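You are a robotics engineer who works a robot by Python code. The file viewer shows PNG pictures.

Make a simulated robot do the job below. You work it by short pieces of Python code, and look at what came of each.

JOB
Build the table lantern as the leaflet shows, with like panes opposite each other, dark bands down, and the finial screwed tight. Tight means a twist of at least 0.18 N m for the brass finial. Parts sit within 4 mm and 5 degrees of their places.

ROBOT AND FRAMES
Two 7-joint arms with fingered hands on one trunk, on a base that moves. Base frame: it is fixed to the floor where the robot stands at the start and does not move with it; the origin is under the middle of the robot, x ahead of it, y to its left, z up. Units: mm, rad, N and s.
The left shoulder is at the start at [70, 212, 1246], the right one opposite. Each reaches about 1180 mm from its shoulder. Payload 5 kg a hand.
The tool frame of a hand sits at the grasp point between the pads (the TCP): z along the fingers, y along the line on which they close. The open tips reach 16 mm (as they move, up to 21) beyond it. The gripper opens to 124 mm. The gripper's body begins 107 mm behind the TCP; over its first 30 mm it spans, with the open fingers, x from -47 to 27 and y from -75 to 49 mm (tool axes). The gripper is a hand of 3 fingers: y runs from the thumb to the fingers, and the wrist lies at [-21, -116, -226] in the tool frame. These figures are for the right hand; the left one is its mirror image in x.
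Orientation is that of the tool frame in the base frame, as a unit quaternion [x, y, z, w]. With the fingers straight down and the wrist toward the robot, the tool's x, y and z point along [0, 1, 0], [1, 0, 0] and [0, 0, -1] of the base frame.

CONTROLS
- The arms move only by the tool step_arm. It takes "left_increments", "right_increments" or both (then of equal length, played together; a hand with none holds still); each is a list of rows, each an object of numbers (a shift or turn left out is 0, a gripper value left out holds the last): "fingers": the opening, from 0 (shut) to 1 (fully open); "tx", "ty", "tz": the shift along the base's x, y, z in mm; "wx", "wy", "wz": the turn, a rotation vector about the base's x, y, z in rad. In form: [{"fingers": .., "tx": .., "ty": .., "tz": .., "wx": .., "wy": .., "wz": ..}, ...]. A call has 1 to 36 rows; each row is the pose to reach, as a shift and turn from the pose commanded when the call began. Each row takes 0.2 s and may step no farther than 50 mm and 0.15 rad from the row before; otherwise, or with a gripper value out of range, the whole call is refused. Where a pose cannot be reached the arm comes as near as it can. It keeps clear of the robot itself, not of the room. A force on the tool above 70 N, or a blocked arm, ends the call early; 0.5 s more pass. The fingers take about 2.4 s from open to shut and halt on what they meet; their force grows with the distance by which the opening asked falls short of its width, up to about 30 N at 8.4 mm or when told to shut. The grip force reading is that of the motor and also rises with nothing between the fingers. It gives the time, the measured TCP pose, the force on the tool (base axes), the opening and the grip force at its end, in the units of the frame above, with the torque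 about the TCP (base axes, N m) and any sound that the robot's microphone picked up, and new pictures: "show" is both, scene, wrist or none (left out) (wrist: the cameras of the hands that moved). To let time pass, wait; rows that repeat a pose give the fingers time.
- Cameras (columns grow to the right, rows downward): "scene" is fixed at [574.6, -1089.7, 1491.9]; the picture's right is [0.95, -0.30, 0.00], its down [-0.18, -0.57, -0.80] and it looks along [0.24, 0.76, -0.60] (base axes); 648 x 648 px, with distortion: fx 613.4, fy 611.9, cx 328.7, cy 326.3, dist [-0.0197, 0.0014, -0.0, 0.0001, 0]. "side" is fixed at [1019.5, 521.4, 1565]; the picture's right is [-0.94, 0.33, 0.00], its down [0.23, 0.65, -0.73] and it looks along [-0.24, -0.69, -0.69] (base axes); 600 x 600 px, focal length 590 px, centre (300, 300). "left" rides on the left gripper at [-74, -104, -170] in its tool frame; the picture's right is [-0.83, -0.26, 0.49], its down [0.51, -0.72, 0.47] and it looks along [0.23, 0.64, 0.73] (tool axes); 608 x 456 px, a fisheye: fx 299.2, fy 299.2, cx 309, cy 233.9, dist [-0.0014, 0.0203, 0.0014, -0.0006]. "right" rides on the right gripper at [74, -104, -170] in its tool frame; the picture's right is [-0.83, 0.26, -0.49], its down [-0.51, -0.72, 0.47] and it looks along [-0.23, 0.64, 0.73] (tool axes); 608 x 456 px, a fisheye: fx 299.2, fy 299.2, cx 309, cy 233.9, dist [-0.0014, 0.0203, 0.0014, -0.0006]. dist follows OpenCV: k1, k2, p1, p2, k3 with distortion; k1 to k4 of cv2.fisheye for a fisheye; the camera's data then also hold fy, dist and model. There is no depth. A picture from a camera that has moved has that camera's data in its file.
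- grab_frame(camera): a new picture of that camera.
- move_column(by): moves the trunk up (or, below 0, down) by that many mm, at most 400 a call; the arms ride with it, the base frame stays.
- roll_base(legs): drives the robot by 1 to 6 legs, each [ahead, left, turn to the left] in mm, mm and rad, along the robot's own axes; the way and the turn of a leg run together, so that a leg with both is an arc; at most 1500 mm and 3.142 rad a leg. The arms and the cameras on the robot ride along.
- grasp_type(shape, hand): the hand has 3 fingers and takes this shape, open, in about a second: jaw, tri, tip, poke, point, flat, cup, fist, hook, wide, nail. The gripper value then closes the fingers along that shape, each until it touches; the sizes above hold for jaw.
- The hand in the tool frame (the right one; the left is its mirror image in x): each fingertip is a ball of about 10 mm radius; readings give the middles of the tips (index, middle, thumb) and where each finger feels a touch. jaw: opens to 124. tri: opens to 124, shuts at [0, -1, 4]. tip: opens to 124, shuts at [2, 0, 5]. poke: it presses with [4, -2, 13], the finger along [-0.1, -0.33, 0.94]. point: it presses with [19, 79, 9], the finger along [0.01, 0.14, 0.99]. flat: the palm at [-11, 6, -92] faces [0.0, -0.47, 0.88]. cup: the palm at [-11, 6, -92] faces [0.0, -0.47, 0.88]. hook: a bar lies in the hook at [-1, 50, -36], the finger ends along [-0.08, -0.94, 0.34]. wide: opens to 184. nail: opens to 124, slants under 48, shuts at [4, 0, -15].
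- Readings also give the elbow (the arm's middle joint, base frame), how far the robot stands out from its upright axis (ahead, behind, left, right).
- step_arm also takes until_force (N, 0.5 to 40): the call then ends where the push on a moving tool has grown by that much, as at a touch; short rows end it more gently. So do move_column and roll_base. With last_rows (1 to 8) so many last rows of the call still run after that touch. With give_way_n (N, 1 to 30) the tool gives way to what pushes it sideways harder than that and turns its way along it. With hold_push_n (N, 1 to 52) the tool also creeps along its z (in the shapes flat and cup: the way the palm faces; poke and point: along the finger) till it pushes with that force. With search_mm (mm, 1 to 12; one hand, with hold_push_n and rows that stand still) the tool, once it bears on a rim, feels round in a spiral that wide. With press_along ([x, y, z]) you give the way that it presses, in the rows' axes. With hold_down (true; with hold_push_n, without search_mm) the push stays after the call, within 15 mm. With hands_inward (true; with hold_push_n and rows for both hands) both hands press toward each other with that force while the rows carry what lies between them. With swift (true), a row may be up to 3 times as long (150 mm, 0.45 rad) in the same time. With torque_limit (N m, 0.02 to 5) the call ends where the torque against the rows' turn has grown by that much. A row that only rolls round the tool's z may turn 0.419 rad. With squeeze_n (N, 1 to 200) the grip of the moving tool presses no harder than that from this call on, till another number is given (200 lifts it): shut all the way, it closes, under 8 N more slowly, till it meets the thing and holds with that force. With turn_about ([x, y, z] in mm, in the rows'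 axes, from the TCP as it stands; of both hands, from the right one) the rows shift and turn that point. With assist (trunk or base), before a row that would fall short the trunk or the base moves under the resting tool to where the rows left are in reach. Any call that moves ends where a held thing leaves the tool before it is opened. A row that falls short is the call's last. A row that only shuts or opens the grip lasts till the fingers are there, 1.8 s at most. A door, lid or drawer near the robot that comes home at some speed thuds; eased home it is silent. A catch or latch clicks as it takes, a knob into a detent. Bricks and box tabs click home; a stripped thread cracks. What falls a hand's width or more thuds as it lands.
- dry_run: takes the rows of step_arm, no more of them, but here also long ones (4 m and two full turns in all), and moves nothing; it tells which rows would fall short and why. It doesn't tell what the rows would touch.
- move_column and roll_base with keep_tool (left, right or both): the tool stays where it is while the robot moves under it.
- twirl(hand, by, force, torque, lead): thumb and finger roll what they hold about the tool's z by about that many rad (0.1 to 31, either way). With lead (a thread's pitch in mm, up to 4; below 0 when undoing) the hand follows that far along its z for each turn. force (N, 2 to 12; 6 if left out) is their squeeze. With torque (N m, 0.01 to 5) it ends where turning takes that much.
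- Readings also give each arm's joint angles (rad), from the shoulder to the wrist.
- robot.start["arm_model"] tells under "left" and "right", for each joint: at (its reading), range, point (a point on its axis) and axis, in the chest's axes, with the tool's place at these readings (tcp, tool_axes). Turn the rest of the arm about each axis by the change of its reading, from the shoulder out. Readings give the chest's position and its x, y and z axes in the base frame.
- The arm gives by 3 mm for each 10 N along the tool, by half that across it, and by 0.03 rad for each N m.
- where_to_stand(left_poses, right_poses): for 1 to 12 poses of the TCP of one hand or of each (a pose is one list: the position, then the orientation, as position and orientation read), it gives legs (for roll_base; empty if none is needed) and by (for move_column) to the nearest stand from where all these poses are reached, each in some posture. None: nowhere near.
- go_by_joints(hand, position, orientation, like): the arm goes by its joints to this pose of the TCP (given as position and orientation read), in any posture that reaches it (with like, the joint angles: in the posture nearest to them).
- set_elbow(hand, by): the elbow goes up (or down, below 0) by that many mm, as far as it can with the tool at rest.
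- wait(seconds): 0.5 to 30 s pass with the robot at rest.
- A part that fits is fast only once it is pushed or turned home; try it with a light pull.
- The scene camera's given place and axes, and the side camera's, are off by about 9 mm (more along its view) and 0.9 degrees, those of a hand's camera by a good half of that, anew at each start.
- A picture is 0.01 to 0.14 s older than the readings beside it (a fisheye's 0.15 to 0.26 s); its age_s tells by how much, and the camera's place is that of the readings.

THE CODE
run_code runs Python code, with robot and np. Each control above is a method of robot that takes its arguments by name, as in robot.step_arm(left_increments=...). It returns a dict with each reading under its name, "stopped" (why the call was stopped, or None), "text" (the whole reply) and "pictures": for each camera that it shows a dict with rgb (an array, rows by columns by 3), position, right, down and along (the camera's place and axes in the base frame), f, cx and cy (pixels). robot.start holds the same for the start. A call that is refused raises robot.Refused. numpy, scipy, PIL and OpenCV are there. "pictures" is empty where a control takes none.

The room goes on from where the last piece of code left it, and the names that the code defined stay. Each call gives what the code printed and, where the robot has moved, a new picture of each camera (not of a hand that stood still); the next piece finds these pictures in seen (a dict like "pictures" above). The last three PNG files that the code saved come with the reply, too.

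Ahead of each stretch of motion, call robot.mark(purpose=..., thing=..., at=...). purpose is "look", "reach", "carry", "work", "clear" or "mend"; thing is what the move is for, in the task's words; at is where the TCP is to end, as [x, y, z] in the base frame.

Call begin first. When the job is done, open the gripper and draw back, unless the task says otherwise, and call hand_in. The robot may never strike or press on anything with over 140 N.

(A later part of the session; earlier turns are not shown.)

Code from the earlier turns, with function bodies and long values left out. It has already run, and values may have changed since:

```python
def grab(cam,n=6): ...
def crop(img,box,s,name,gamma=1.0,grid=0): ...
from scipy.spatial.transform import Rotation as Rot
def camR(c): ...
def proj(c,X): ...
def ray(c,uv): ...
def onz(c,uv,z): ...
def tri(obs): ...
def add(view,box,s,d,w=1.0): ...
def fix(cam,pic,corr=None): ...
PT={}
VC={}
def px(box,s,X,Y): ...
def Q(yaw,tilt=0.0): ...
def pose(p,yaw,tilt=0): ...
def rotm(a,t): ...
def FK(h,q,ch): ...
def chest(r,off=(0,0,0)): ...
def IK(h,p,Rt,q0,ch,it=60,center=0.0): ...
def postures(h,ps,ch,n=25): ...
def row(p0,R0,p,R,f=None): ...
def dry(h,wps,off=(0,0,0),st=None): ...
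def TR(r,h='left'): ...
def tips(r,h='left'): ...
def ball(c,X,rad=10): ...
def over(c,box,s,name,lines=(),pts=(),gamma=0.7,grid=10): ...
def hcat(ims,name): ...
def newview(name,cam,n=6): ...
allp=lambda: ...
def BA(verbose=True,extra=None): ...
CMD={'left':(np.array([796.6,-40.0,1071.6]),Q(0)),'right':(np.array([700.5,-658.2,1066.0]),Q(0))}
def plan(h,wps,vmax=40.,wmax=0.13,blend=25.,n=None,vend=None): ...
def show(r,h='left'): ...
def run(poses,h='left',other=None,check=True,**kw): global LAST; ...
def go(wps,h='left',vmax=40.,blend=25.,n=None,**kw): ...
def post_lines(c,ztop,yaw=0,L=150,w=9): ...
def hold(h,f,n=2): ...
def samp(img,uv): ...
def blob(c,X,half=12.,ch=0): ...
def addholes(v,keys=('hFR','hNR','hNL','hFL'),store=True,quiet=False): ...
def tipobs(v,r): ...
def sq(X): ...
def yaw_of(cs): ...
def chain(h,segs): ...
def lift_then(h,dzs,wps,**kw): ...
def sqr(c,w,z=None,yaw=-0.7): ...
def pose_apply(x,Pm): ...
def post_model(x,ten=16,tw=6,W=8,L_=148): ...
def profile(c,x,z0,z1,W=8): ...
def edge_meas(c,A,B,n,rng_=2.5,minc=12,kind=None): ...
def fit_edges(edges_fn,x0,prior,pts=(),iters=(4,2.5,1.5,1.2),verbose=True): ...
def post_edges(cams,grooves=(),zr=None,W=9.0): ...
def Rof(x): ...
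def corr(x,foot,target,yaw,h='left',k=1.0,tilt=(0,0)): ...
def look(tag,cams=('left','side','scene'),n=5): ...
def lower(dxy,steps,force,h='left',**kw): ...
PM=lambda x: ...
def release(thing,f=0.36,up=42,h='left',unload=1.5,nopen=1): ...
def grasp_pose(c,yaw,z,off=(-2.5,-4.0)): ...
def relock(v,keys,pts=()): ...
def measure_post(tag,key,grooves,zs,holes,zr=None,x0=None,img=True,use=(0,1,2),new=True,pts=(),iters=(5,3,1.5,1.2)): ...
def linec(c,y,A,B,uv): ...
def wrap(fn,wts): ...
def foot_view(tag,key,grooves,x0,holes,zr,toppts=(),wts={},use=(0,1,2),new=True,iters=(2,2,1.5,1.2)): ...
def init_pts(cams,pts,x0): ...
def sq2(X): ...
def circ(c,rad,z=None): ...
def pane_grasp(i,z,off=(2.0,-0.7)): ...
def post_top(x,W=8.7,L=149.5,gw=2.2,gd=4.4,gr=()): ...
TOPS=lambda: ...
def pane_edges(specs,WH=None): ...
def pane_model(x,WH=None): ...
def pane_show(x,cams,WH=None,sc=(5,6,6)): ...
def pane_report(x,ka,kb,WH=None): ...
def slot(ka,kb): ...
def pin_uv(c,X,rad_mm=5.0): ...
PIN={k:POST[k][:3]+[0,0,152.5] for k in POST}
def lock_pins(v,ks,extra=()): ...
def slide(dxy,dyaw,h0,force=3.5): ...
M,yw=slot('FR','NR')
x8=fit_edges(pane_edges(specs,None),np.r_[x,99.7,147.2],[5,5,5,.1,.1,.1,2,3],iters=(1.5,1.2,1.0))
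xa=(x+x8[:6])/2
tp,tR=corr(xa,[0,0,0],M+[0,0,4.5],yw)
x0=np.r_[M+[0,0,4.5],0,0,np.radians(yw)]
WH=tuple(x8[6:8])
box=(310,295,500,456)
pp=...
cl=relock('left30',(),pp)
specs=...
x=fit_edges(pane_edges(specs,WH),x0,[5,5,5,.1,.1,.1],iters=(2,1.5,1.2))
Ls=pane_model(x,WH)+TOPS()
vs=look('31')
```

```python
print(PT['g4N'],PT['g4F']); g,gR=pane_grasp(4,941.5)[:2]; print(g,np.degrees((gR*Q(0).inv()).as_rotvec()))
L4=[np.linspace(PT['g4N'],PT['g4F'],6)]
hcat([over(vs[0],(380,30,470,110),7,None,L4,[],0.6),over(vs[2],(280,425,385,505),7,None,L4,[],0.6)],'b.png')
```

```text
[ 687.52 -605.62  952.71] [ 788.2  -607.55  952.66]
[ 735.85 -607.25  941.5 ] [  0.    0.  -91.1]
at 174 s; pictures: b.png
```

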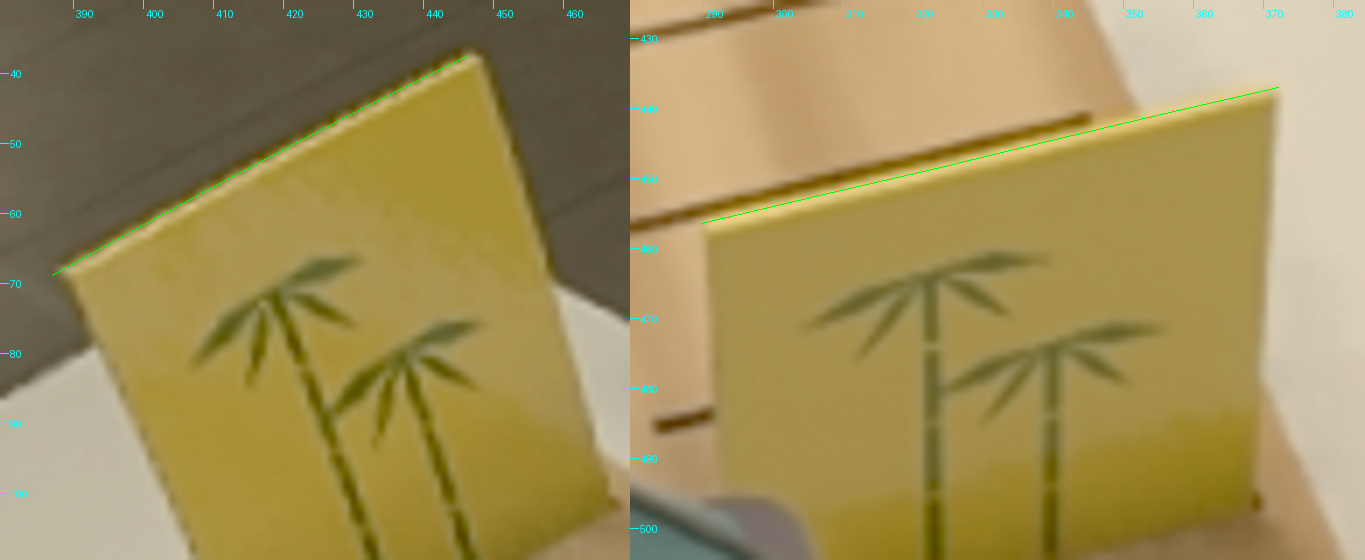

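```python
r=release('yellow pane',f=0.16,up=52,unload=0.5)
g=g+[0.6,-1,0]
robot.mark(purpose='reach',thing='second yellow pane',at=list(map(float,g)))
p,R=CMD['left']
r=go([(p+[-30,-30,12],R),(g+[12,12,74],gR,0.13),(g+[0,0,42],gR,0.13),(g,gR,0.13)])
vs=look('32')
hcat([over(vs[0],(250,200,440,380),4,None,L4,[],0.6),over(vs[2],(270,385,395,525),6,None,L4,[],0.6)],'b.png')
```

```text
t 176.3 stopped: None | pos [ 973.1 -354.5 1019.3] cmd [ 971.9 -356.8 1022.2] rot err [0. 0. 0.] 
   F [-0.2, 0.9, -0.3] T [0.02, 0.01, 0.01] open 20.1 grip 0.0 tips [[-8.5, 20.1, 4.6], [15.6, 19.0, 4.9], [-0.6, -21.1, 3.3]] q [1.937, 0.162, -1.408, 1.077, 1.881, -1.086, -0.763] elbow [687.0, 101.7, 1206.1]
   >> left joints allow a turn about the tool's z of: [0.873, -3.316]
t 179.4 stopped: None | pos [ 738.  -607.8  943. ] cmd [ 736.45 -608.25  941.5 ] rot err [-0.   -0.23  0.18] 
   F [0.0, -0.3, 0.3] T [0.0, -0.02, 0.0] open 16.7 grip 0.0 tips [[-9.6, 18.5, 4.7], [15.8, 18.0, 4.8], [1.3, -19.4, 4.0]] q [1.934, -0.173, -1.616, 1.278, 1.585, -0.876, -0.175] elbow [676.1, -59.6, 1195.4]
   >> left joints allow a turn about the tool's z of: [0.873, -1.745]
at 179 s; pictures: scene, left, side, b.png
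```

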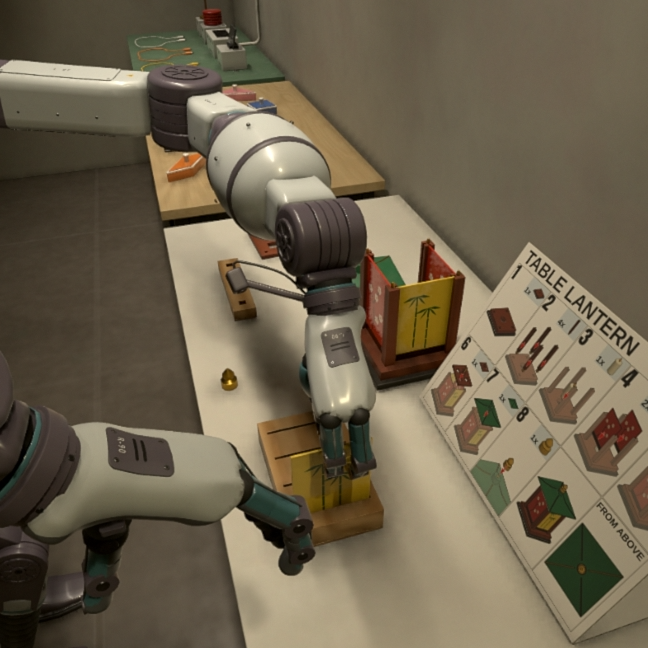

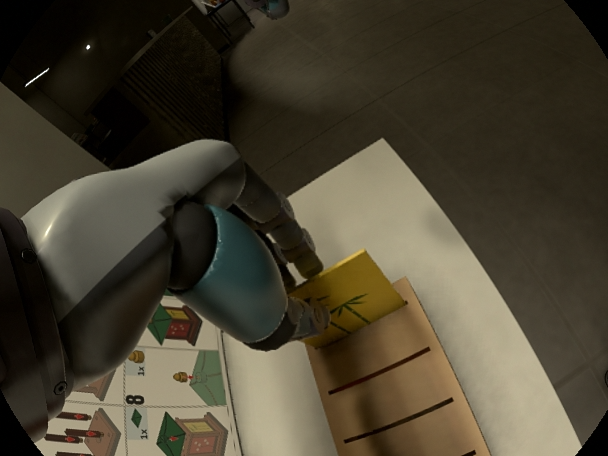

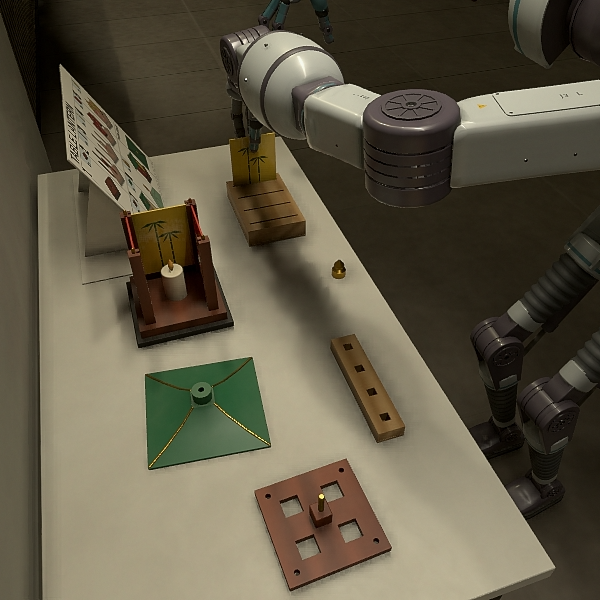

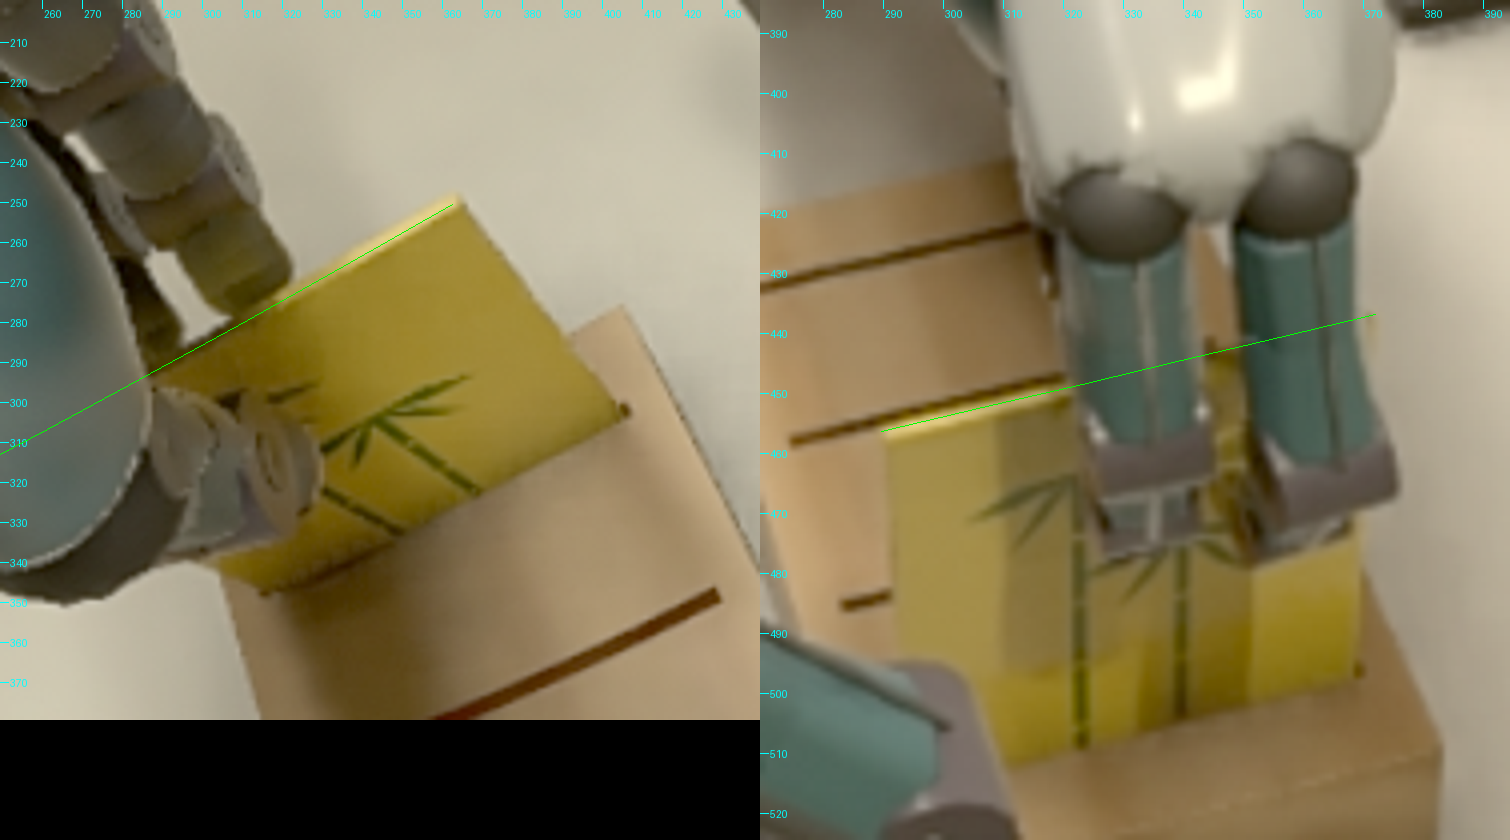

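```python
p,R=CMD['left']
r=run([(p,R,0.0)]*2,squeeze_n=20)
assert r['stopped'] is None
M,yw=slot('FL','NL'); print(M,yw)
hp,hR=grasp_pose(M,yw,1134.,(2.0,-0.7))[:2]
hR=Rot.from_rotvec(np.radians([-3.8,-0.5,0]))*hR
robot.mark(purpose='carry',thing='second yellow pane',at=[float(hp[0]),float(hp[1]),971.])
ps=lift_then('left',[2,7,14,23,34,48],[(p+[6,14,120],R),(np.array([795,-505,1146]),R),(hp+[-16,-24,12],hR),(hp,hR)])
for a in ps: print(np.round(a[0]),end='')
r=run(ps)
vs=look('33')
x0=np.r_[M[0],M[1],1134-136,0,0,np.radians(yw)]
pane_show(x0,vs,WH)
box=(260,220,470,400)
over(vs[0],box,6,'c.png',TOPS(),[PIN[k] for k in PIN],0.6)
```

```text
t 180.9 stopped: None | pos [ 737.2 -608.2  941.1] cmd [ 736.45 -608.25  941.5 ] rot err [-0.   -0.23  0.07] 
   F [-0.8, 0.9, 0.8] T [0.0, 0.01, -0.04] open 0.0 grip 19.8 tips [[-8.3, 7.8, 4.4], [16.3, 7.8, 5.7], [0.4, -8.5, 3.7]] q [1.934, -0.171, -1.618, 1.278, 1.585, -0.874, -0.175] elbow [675.9, -55.9, 1194.3]
   >> left_mean force: [0.07, 0.22, 0.27]
   >> left_touch: [[-8.0, 1.4, 3.8], [16.1, 0.8, 4.8], [-0.2, -1.9, 2.9]]
   >> left joints allow a turn about the tool's z of: [0.873, -1.745]
[ 975.46 -245.24  982.91] -90.94010243296034
[ 736. -608.  944.][ 736. -608.  948.][ 736. -608.  956.][ 736. -608.  964.][ 736. -608.  976.][ 736. -608.  990.][ 737. -606. 1002.][ 740. -600. 1033.][ 747. -587. 1065.][ 760. -565. 1090.][ 774. -540. 1113.][ 789. -515. 1135.][ 807. -487. 1146.][ 828. -457. 1146.][ 849. -426. 1146.][ 870. -396. 1146.][ 891. -366. 1146.][ 912. -335. 1146.][ 933. -305. 1146.][ 954. -275. 1144.][ 969. -253. 1138.][ 973. -246. 1134.]t 185.7 stopped: None | pos [ 972.3 -246.1 1131.1] cmd [ 973.44 -245.91 1134.  ] rot err [-0.1  -0.17 -0.32] 
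   F [0.0, 0.8, -0.6] T [0.0, -0.03, 0.0] open 0.0 grip 20.2 tips [[-9.3, 9.4, 4.2], [16.3, 7.8, 5.7], [0.4, -8.5, 3.7]] q [2.033, 0.323, -1.309, 1.166, 1.944, -1.278, -0.78] elbow [677.4, 177.5, 1250.2]
   >> left_touch: [[-8.9, 2.0, 3.7], [15.9, 0.7, 4.0], [1.0, -1.1, 3.8]]
   >> left joints allow a turn about the tool's z of: [1.047, -3.665]
at 186 s; pictures: scene, left, side, a.png, b.png, c.png
```

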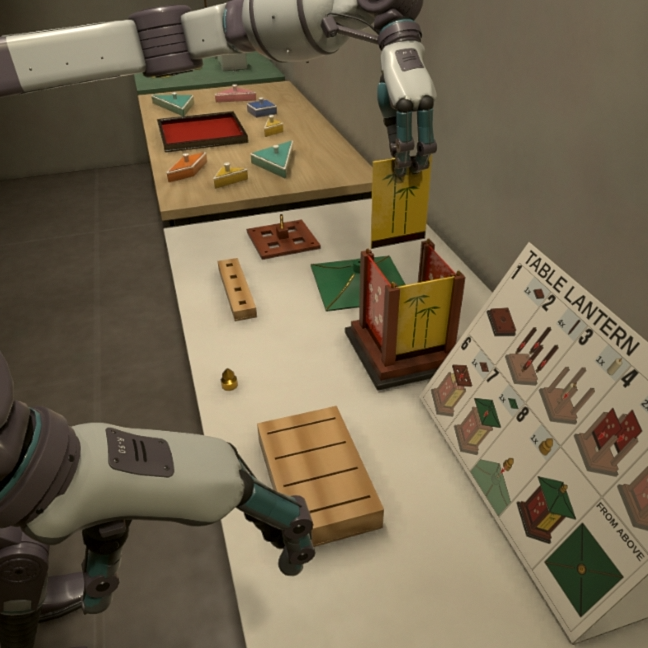

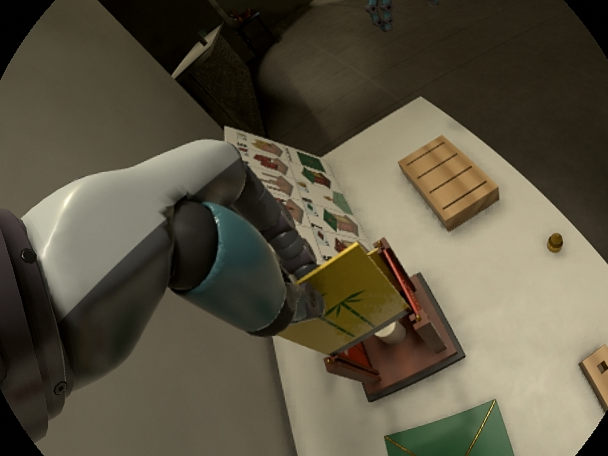

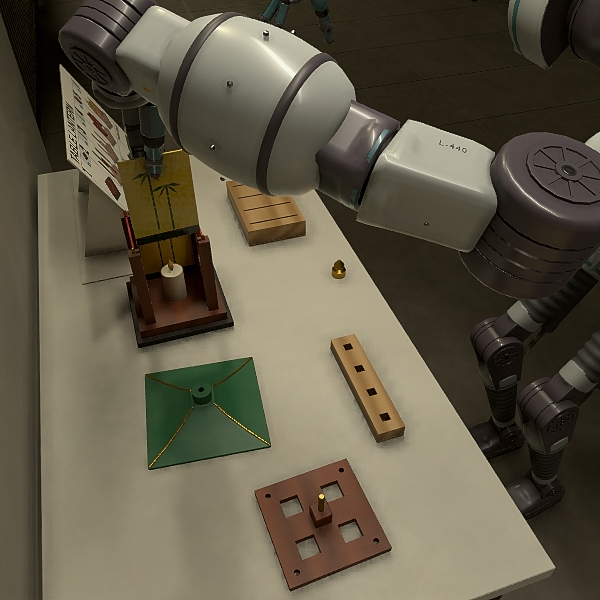

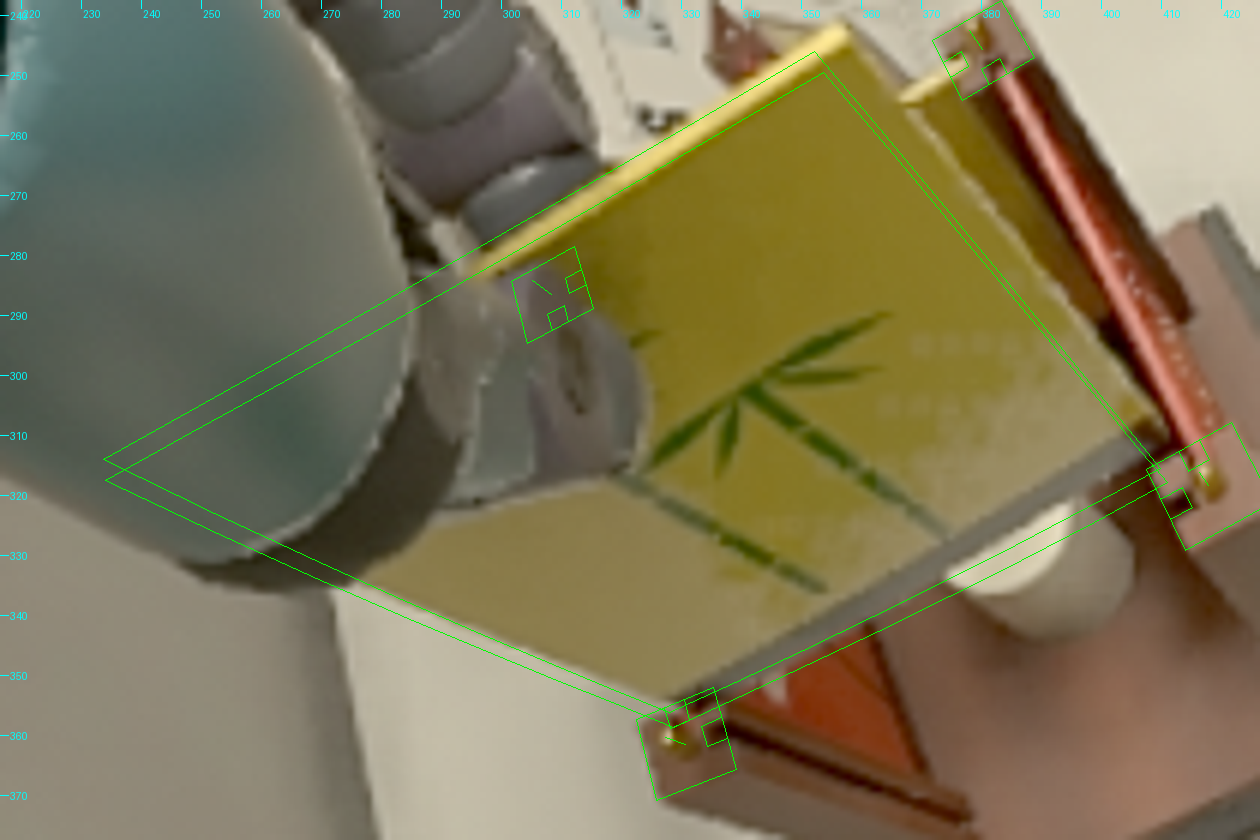

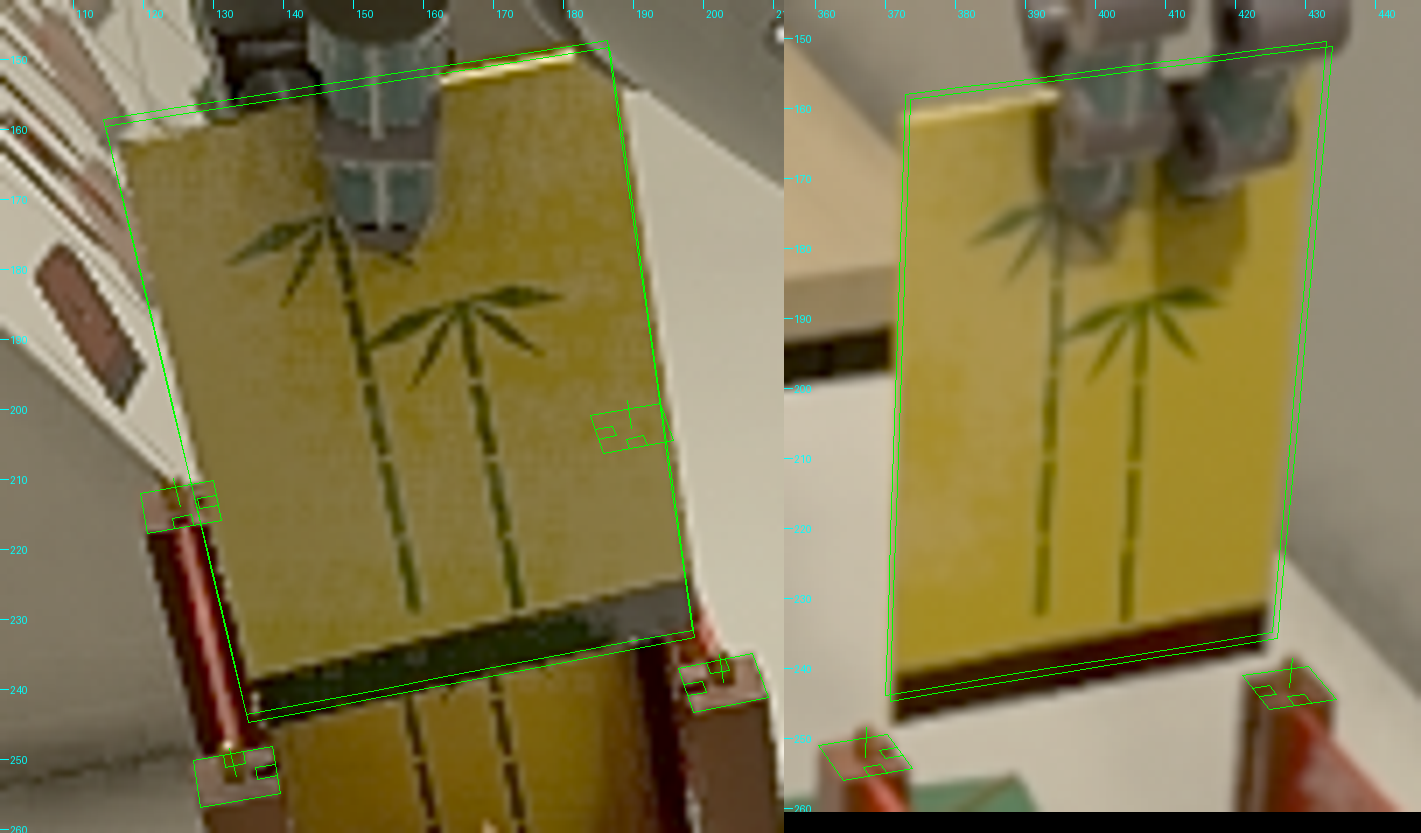

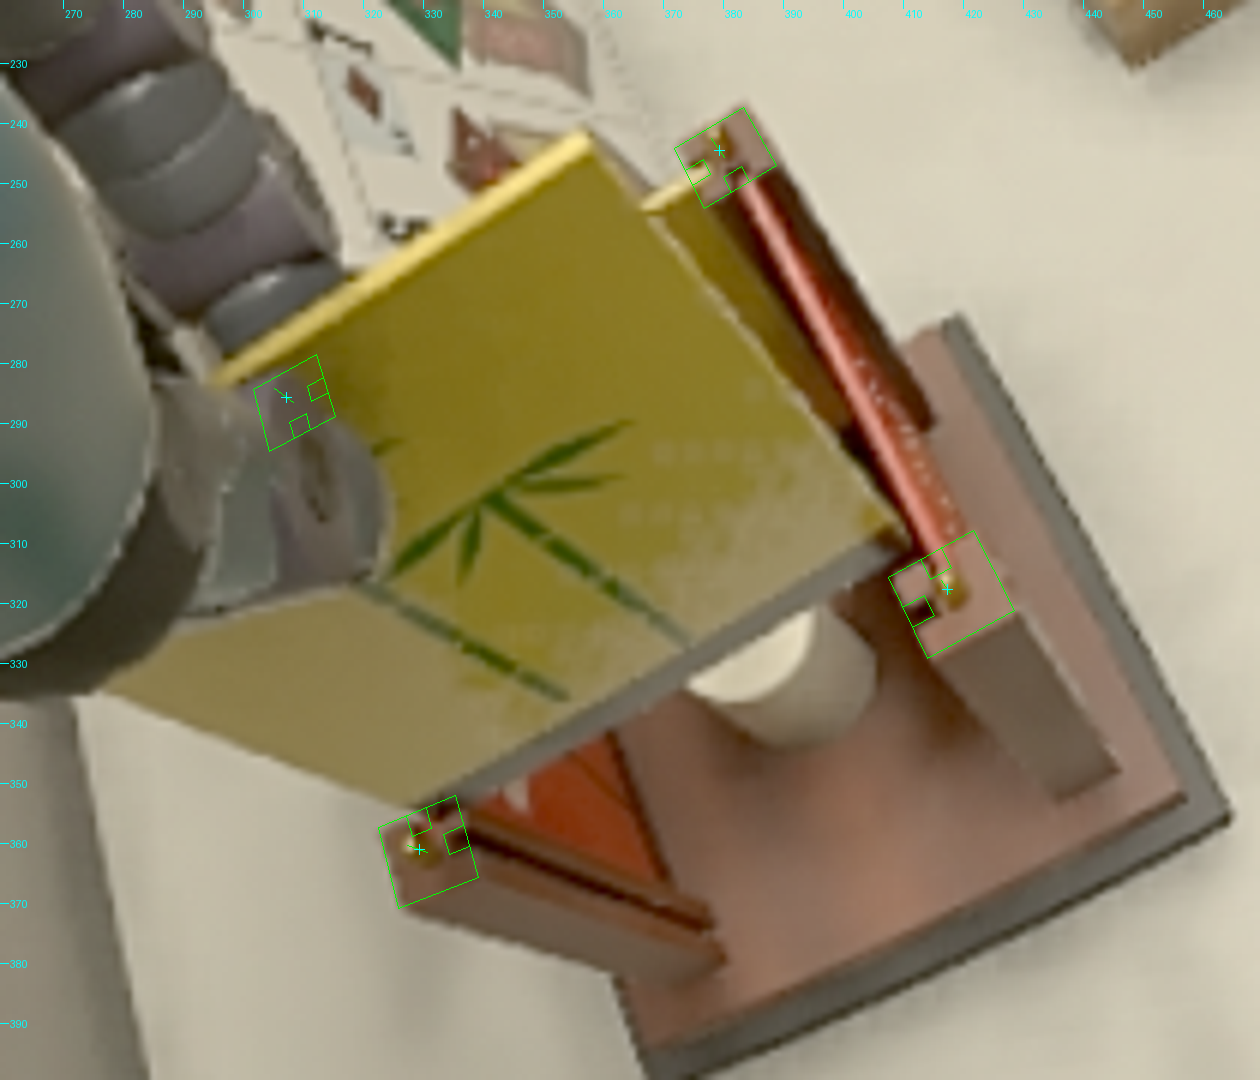

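```python
box=(260,220,470,400)
pp=[(PIN['NR'],px(box,6,718,146),0.3),(PIN['NL'],px(box,6,951,590),0.3),(PIN['FL'],px(box,6,422,849),0.3)]
cl=relock('left33',(),pp)
vs=[cl,VC['side33'],VC['scene33']]
bs=(99,141,211,262); 
# rough corner picks for a start
def mp(s,z): return [0,s*WH[0]/2,z]
bl=(216,238)
P0=[(0,mp(-1,WH[1]),px(box,6,586,137),1),(0,mp(-1,0),px(box,6,908,545),1),(0,mp(1,0),px(box,6,418,810),1)]
P0+=[(1,mp(1,WH[1]),np.array([116.3,161]),1),(1,mp(1,0),np.array([136.3,245.8]),1),(1,mp(-1,0),np.array([198.5,231]),1)]
P0+=[(2,mp(-1,WH[1]),np.array([371.3,161.5]),1),(2,mp(-1,0),np.array([369.8,247.3]),1),(2,mp(1,0),np.array([423,237.6]),1)]
xi=init_pts(vs,P0,x0)
specs=[(vs[0],{'r':(0.05,0.7),'l':(0.05,0.35),'t':(0.05,0.4),'b':(0.1,0.9)},1.0),
       (vs[1],{'r':(0.2,0.9),'l':(0.05,0.95),'t':(0.08,0.3),'b':(0.05,0.95)},1.0),
       (vs[2],{'r':(0.05,0.95),'l':(0.1,0.8),'t':(0.02,0.3),'b':(0.05,0.95)},1.0)]
x=fit_edges(pane_edges(specs,WH),xi,[5,5,5,.1,.1,.1],iters=(1.5,1.2,1.0))
pane_report(x,'FL','NL',WH)
pane_show(x,vs,WH)
```

```text
relock [ 0.34 -0.25 -0.37] [-0.02  0.02  0.01] res [ 0.47  0.4  -0.32 -0.37 -0.14  0.04]
init [ 973.1  -249.75  995.47] [ -1.26  -0.29 -87.82] [-0.06  0.23 -0.36  0.21  1.77  0.98  0.95 -0.32  0.22 -1.42  0.74 -0.42  0.92 -0.17  0.76  0.63  1.71 -0.4  -0.11 -0.03 -7.66]
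fit [ 971.89 -250.26  994.98] tilt/yaw deg [ -1.78   0.77 -87.25] shape [] | sd [0.16 0.13 0.11] [0.08 0.11 0.15]
  edge res [(0, 12, -0.56, 0.26), (1, 20, -0.13, 0.18), (2, 19, -0.02, 0.16), (3, 6, -0.03, 0.03), (4, 20, 0.25, 0.15), (5, 16, 0.41, 0.23), (6, 20, 0.15, 0.23), (7, 18, 0.12, 0.2), (8, 19, -0.06, 0.33), (9, 20, 0.17, 0.16), (10, 15, -0.05, 0.28), (11, 20, 0.38, 0.12)]
FL corner - post top [-8.76 -1.75 11.33]
NL corner - post top [ 1.64 -8.3  12.82]
at 186 s; pictures: a.png, b.png
```

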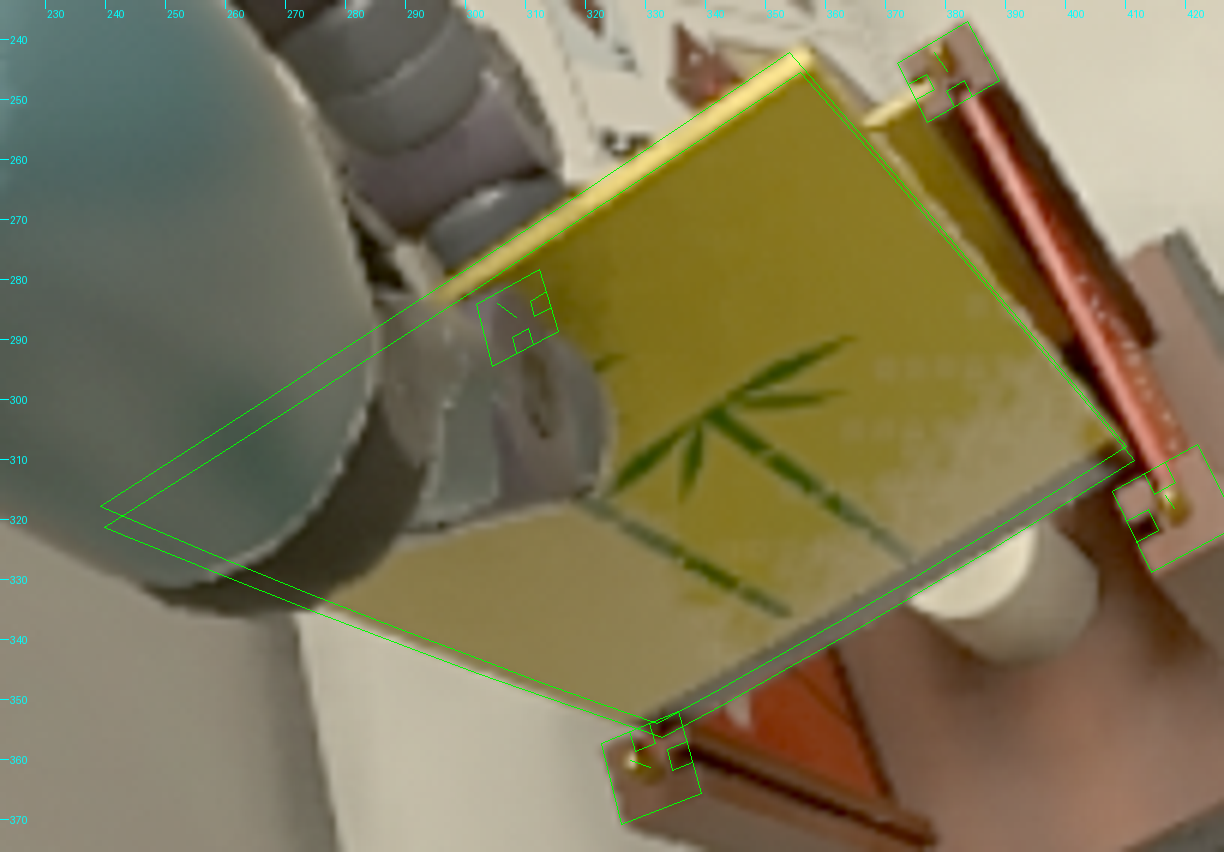

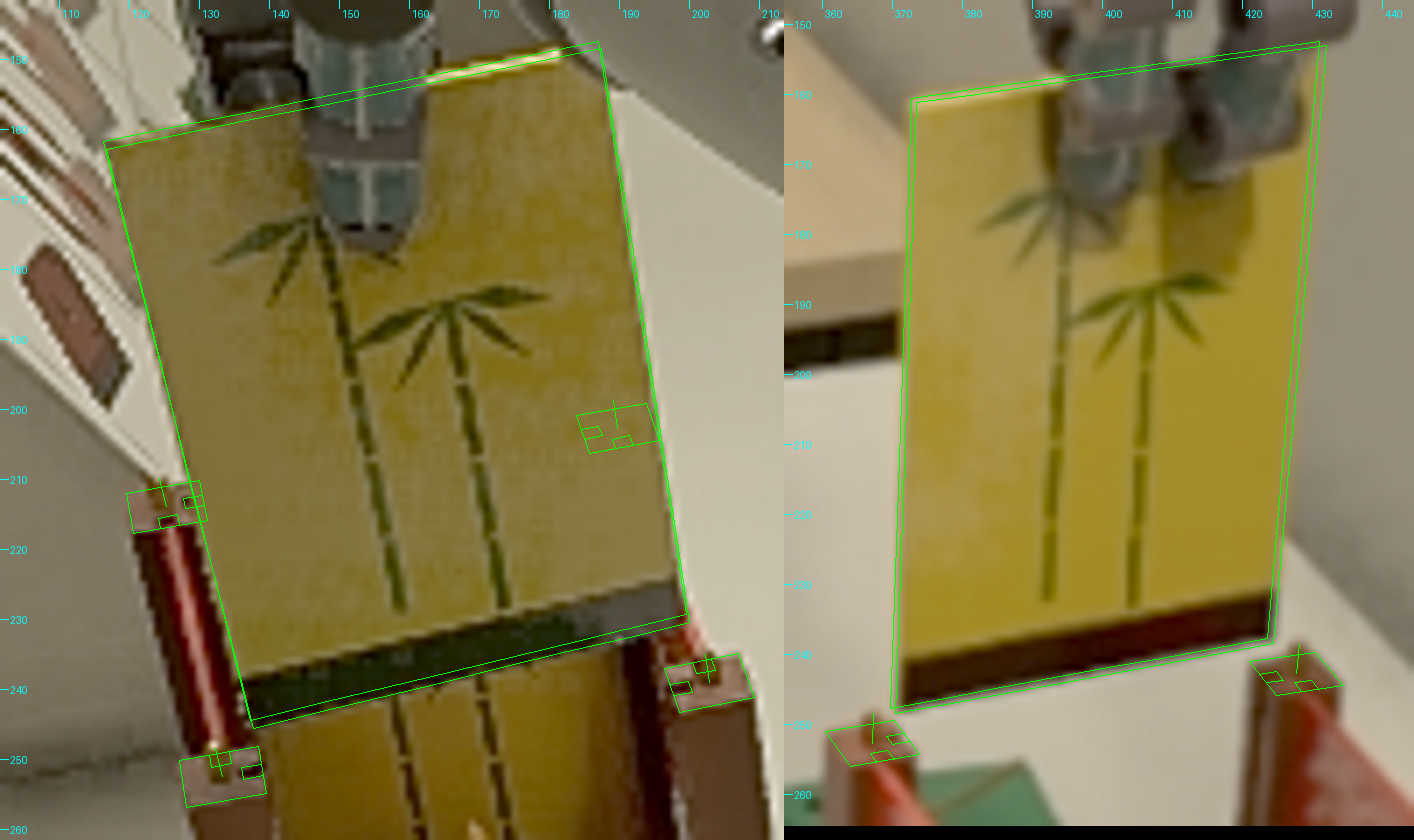

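```python
pts=[(vs[i],a,b,0.5) for i,a,b,w in P0[:1]]
xi=np.r_[972.5,-249.5,995,np.radians([-1.3,0.2,-88.3])]
x=fit_edges(pane_edges(specs,WH),xi,[5,5,5,.1,.1,.1],pts=pts,iters=(2.5,2,1.5,1.2))
pane_report(x,'FL','NL',WH)
pane_show(x,vs,WH)
```

```text
fit [ 971.89 -250.29  994.93] tilt/yaw deg [ -1.78   0.74 -87.23] shape [] | sd [0.16 0.13 0.13] [0.08 0.11 0.16]
  edge res [(0, 13, -0.78, 0.32), (1, 20, -0.1, 0.18), (2, 19, 0.01, 0.14), (3, 6, -0.02, 0.03), (4, 20, 0.27, 0.14), (5, 19, 0.54, 0.29), (6, 20, 0.09, 0.33), (7, 18, 0.1, 0.2), (8, 20, -0.06, 0.33), (9, 20, 0.14, 0.15), (10, 12, -0.21, 0.67), (11, 20, 0.42, 0.11)]
  pt res [[-2.0, 1.5]]
FL corner - post top [-8.77 -1.76 11.3 ]
NL corner - post top [ 1.63 -8.34 12.74]
at 186 s; pictures: a.png, b.png
```

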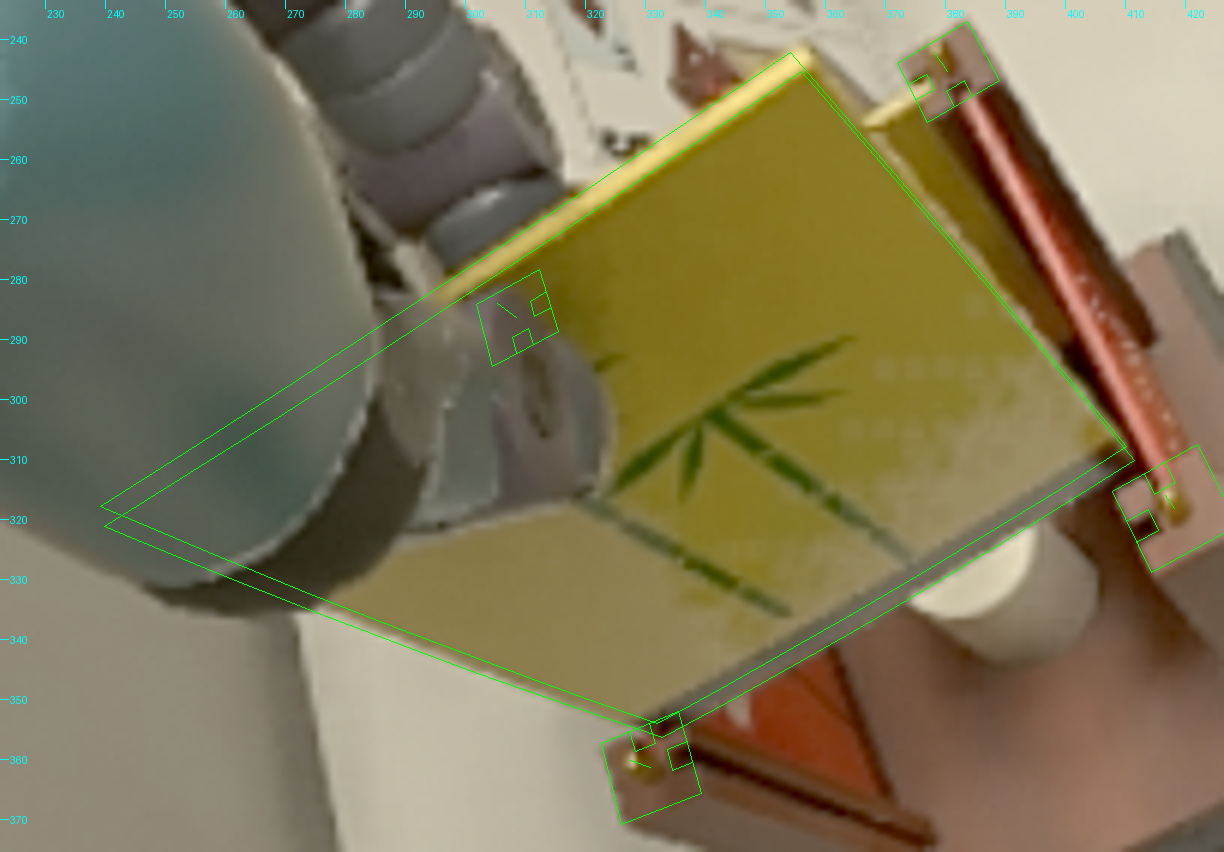

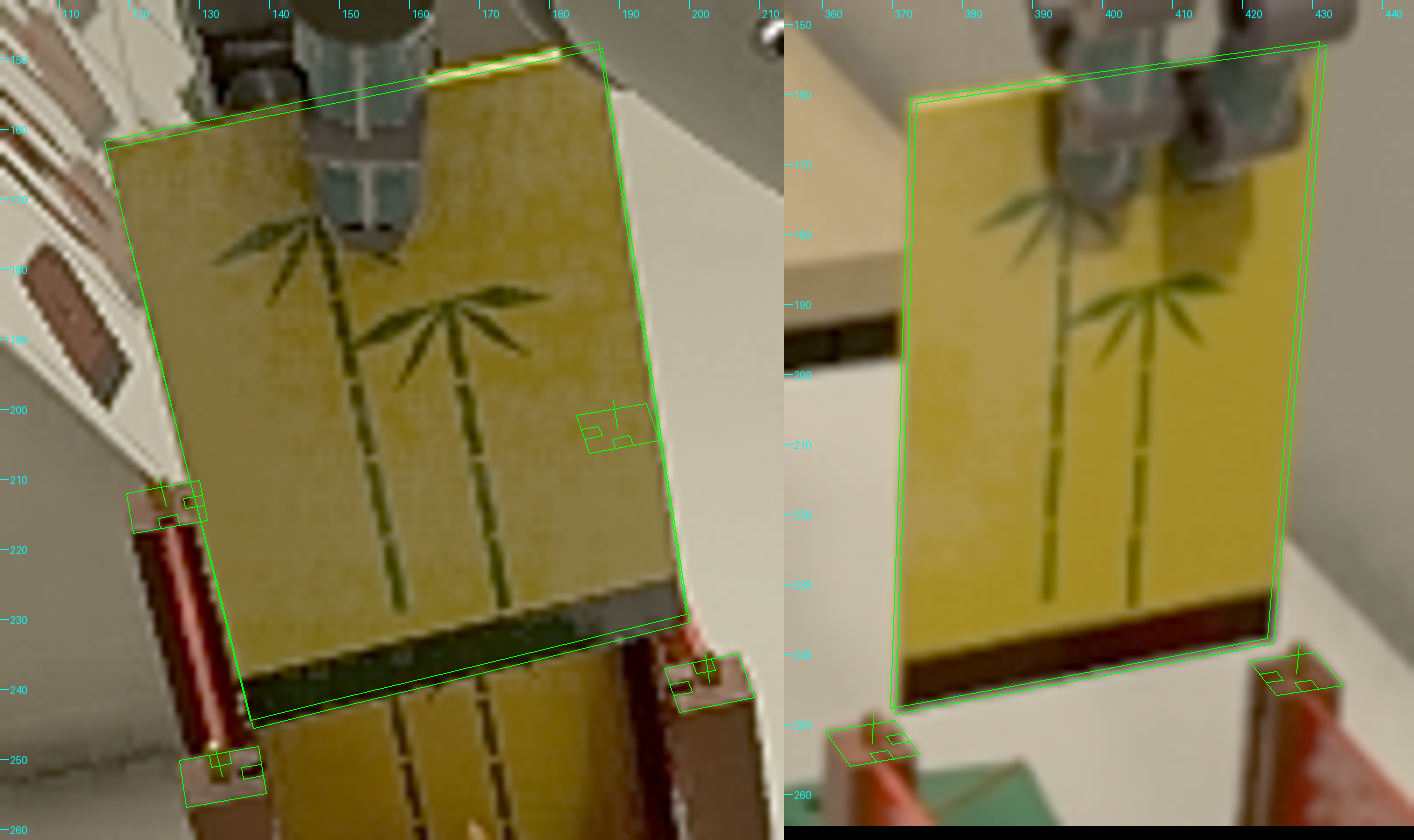

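```python
tp,tR=corr(x,[0,0,0],M+[0,0,4.5],yw)
print(tp,CMD['left'][0])
r=run(plan('left',[(tp,tR)],n=3))
vs=look('34')
x0=np.r_[M+[0,0,4.5],0,0,np.radians(yw)]
box=(260,220,470,400)
over(vs[0],box,6,'c.png',TOPS(),[PIN[k] for k in PIN],0.6)
```

```text
foot now [ 971.89 -250.29  994.93] -> shift [ 3.57  5.05 -7.52] turn [ 1.75 -0.79 -3.71]
[ 975.23 -245.16 1126.56] [ 973.44 -245.91 1134.  ]
t 186.8 stopped: None | pos [ 975.7 -245.2 1124.7] cmd [ 975.23 -245.16 1126.56] rot err [ 0.23  0.14 -0.36] 
   F [-0.5, -0.6, -0.6] T [-0.01, 0.01, -0.05] open 0.0 grip 19.5 tips [[-9.3, 9.4, 4.2], [16.3, 7.8, 5.7], [0.4, -8.5, 3.7]] q [2.037, 0.295, -1.314, 1.121, 1.944, -1.328, -0.853] elbow [681.5, 164.4, 1248.6]
   >> left_touch: [[-8.5, 1.6, 4.1], [16.4, 1.2, 4.2], [1.0, -2.3, 4.0]]
   >> left joints allow a turn about the tool's z of: [1.047, -3.84]
at 187 s; pictures: scene, left, side, c.png
```

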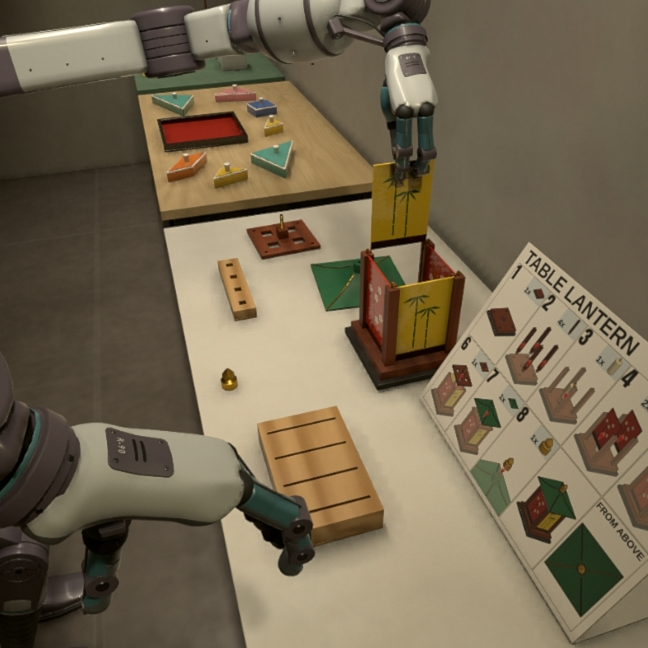

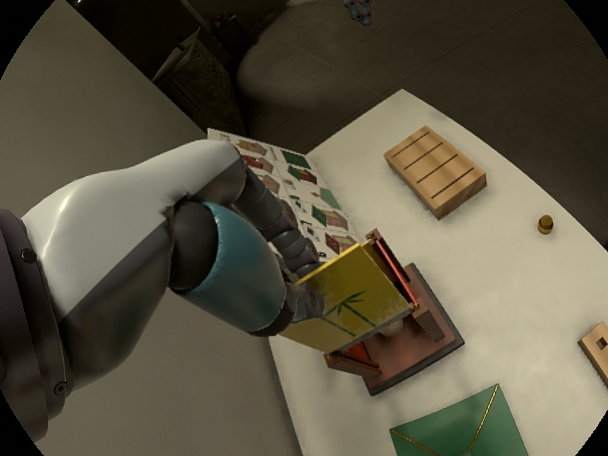

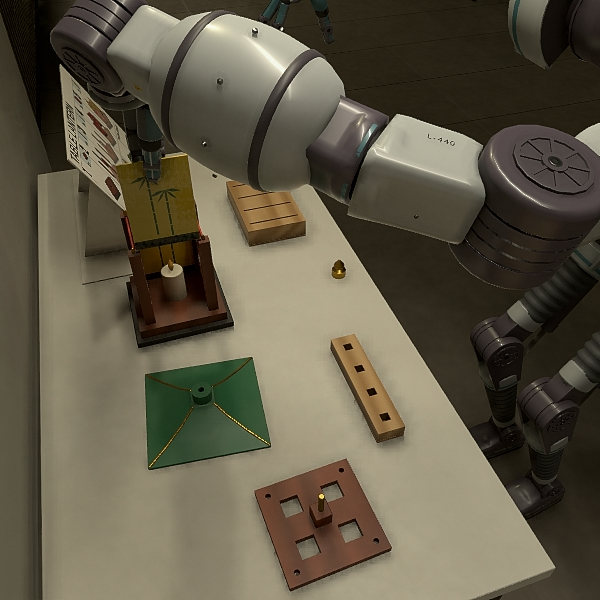

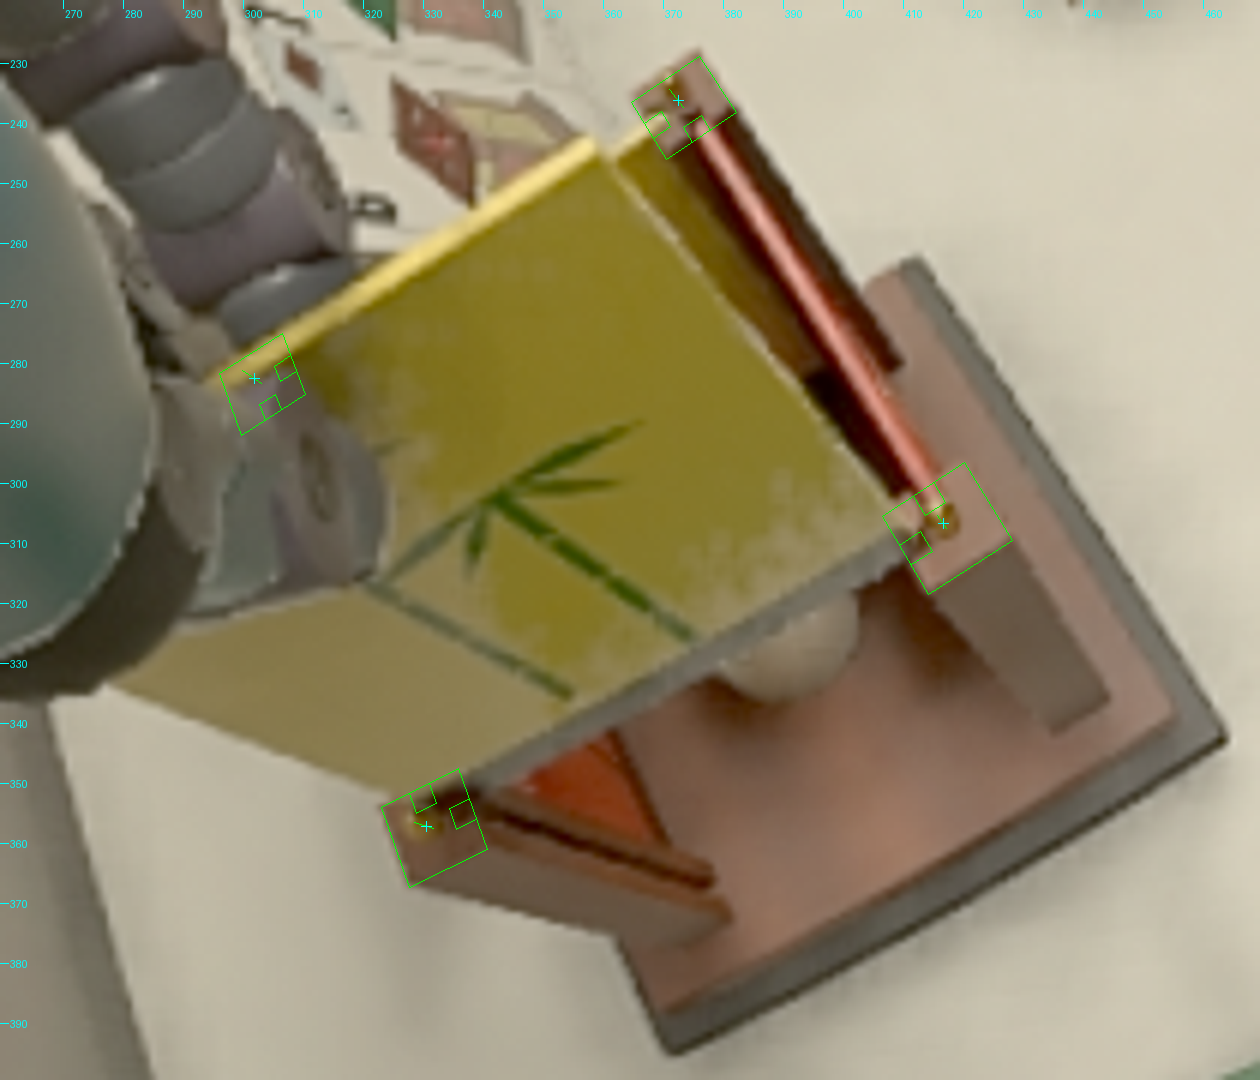

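```python
pp=[(PIN['NR'],px(box,6,675,93),0.4),(PIN['NL'],px(box,6,942,521),0.3),(PIN['FL'],px(box,6,424,824),0.3)]
cl=relock('left34',(),pp)
vs=[cl,VC['side34'],VC['scene34']]
specs=[(vs[0],{'r':(0.05,0.7),'l':(0.05,0.35),'t':(0.05,0.4),'b':(0.1,0.9)},1.0),
       (vs[1],{'r':(0.2,0.9),'l':(0.05,0.95),'t':(0.08,0.3),'b':(0.05,0.95)},1.0),
       (vs[2],{'r':(0.05,0.95),'l':(0.1,0.8),'t':(0.02,0.3),'b':(0.05,0.95)},1.0)]
x=fit_edges(pane_edges(specs,WH),x0+[0,-1,0,0,0,0],[5,5,5,.1,.1,.1],iters=(2.5,2,1.5,1.2))
pane_report(x,'FL','NL',WH)
Ls=pane_model(x,WH)+TOPS()
hcat([over(vs[0],(315,335,355,375),16,None,Ls,[],0.6),over(vs[0],(392,288,432,328),16,None,Ls,[],0.6)],'c.png')
pane_show(x,vs,WH)
```

```text
relock [ 0.06  0.21 -0.69] [-0.04  0.   -0.  ] res [ 0.22  0.7  -0.05 -0.14  0.01 -0.12]
fit [ 975.39 -244.94  987.93] tilt/yaw deg [  0.27   0.16 -91.78] shape [] | sd [0.17 0.18 0.14] [0.09 0.13 0.17]
  edge res [(0, 20, -0.49, 0.39), (1, 18, -0.11, 0.57), (2, 20, -0.02, 0.12), (3, 4, 0.04, 0.31), (4, 16, 0.16, 0.57), (5, 20, 0.71, 0.32), (6, 20, 0.92, 0.14), (7, 19, -0.12, 0.17), (8, 20, -0.22, 0.3), (9, 20, 0.01, 0.11), (10, 15, 0.03, 0.68), (11, 20, 0.44, 0.09)]
FL corner - post top [-5.23 -0.35  4.87]
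NL corner - post top [5.1  0.94 5.18]
at 187 s; pictures: c.png, a.png, b.png
```

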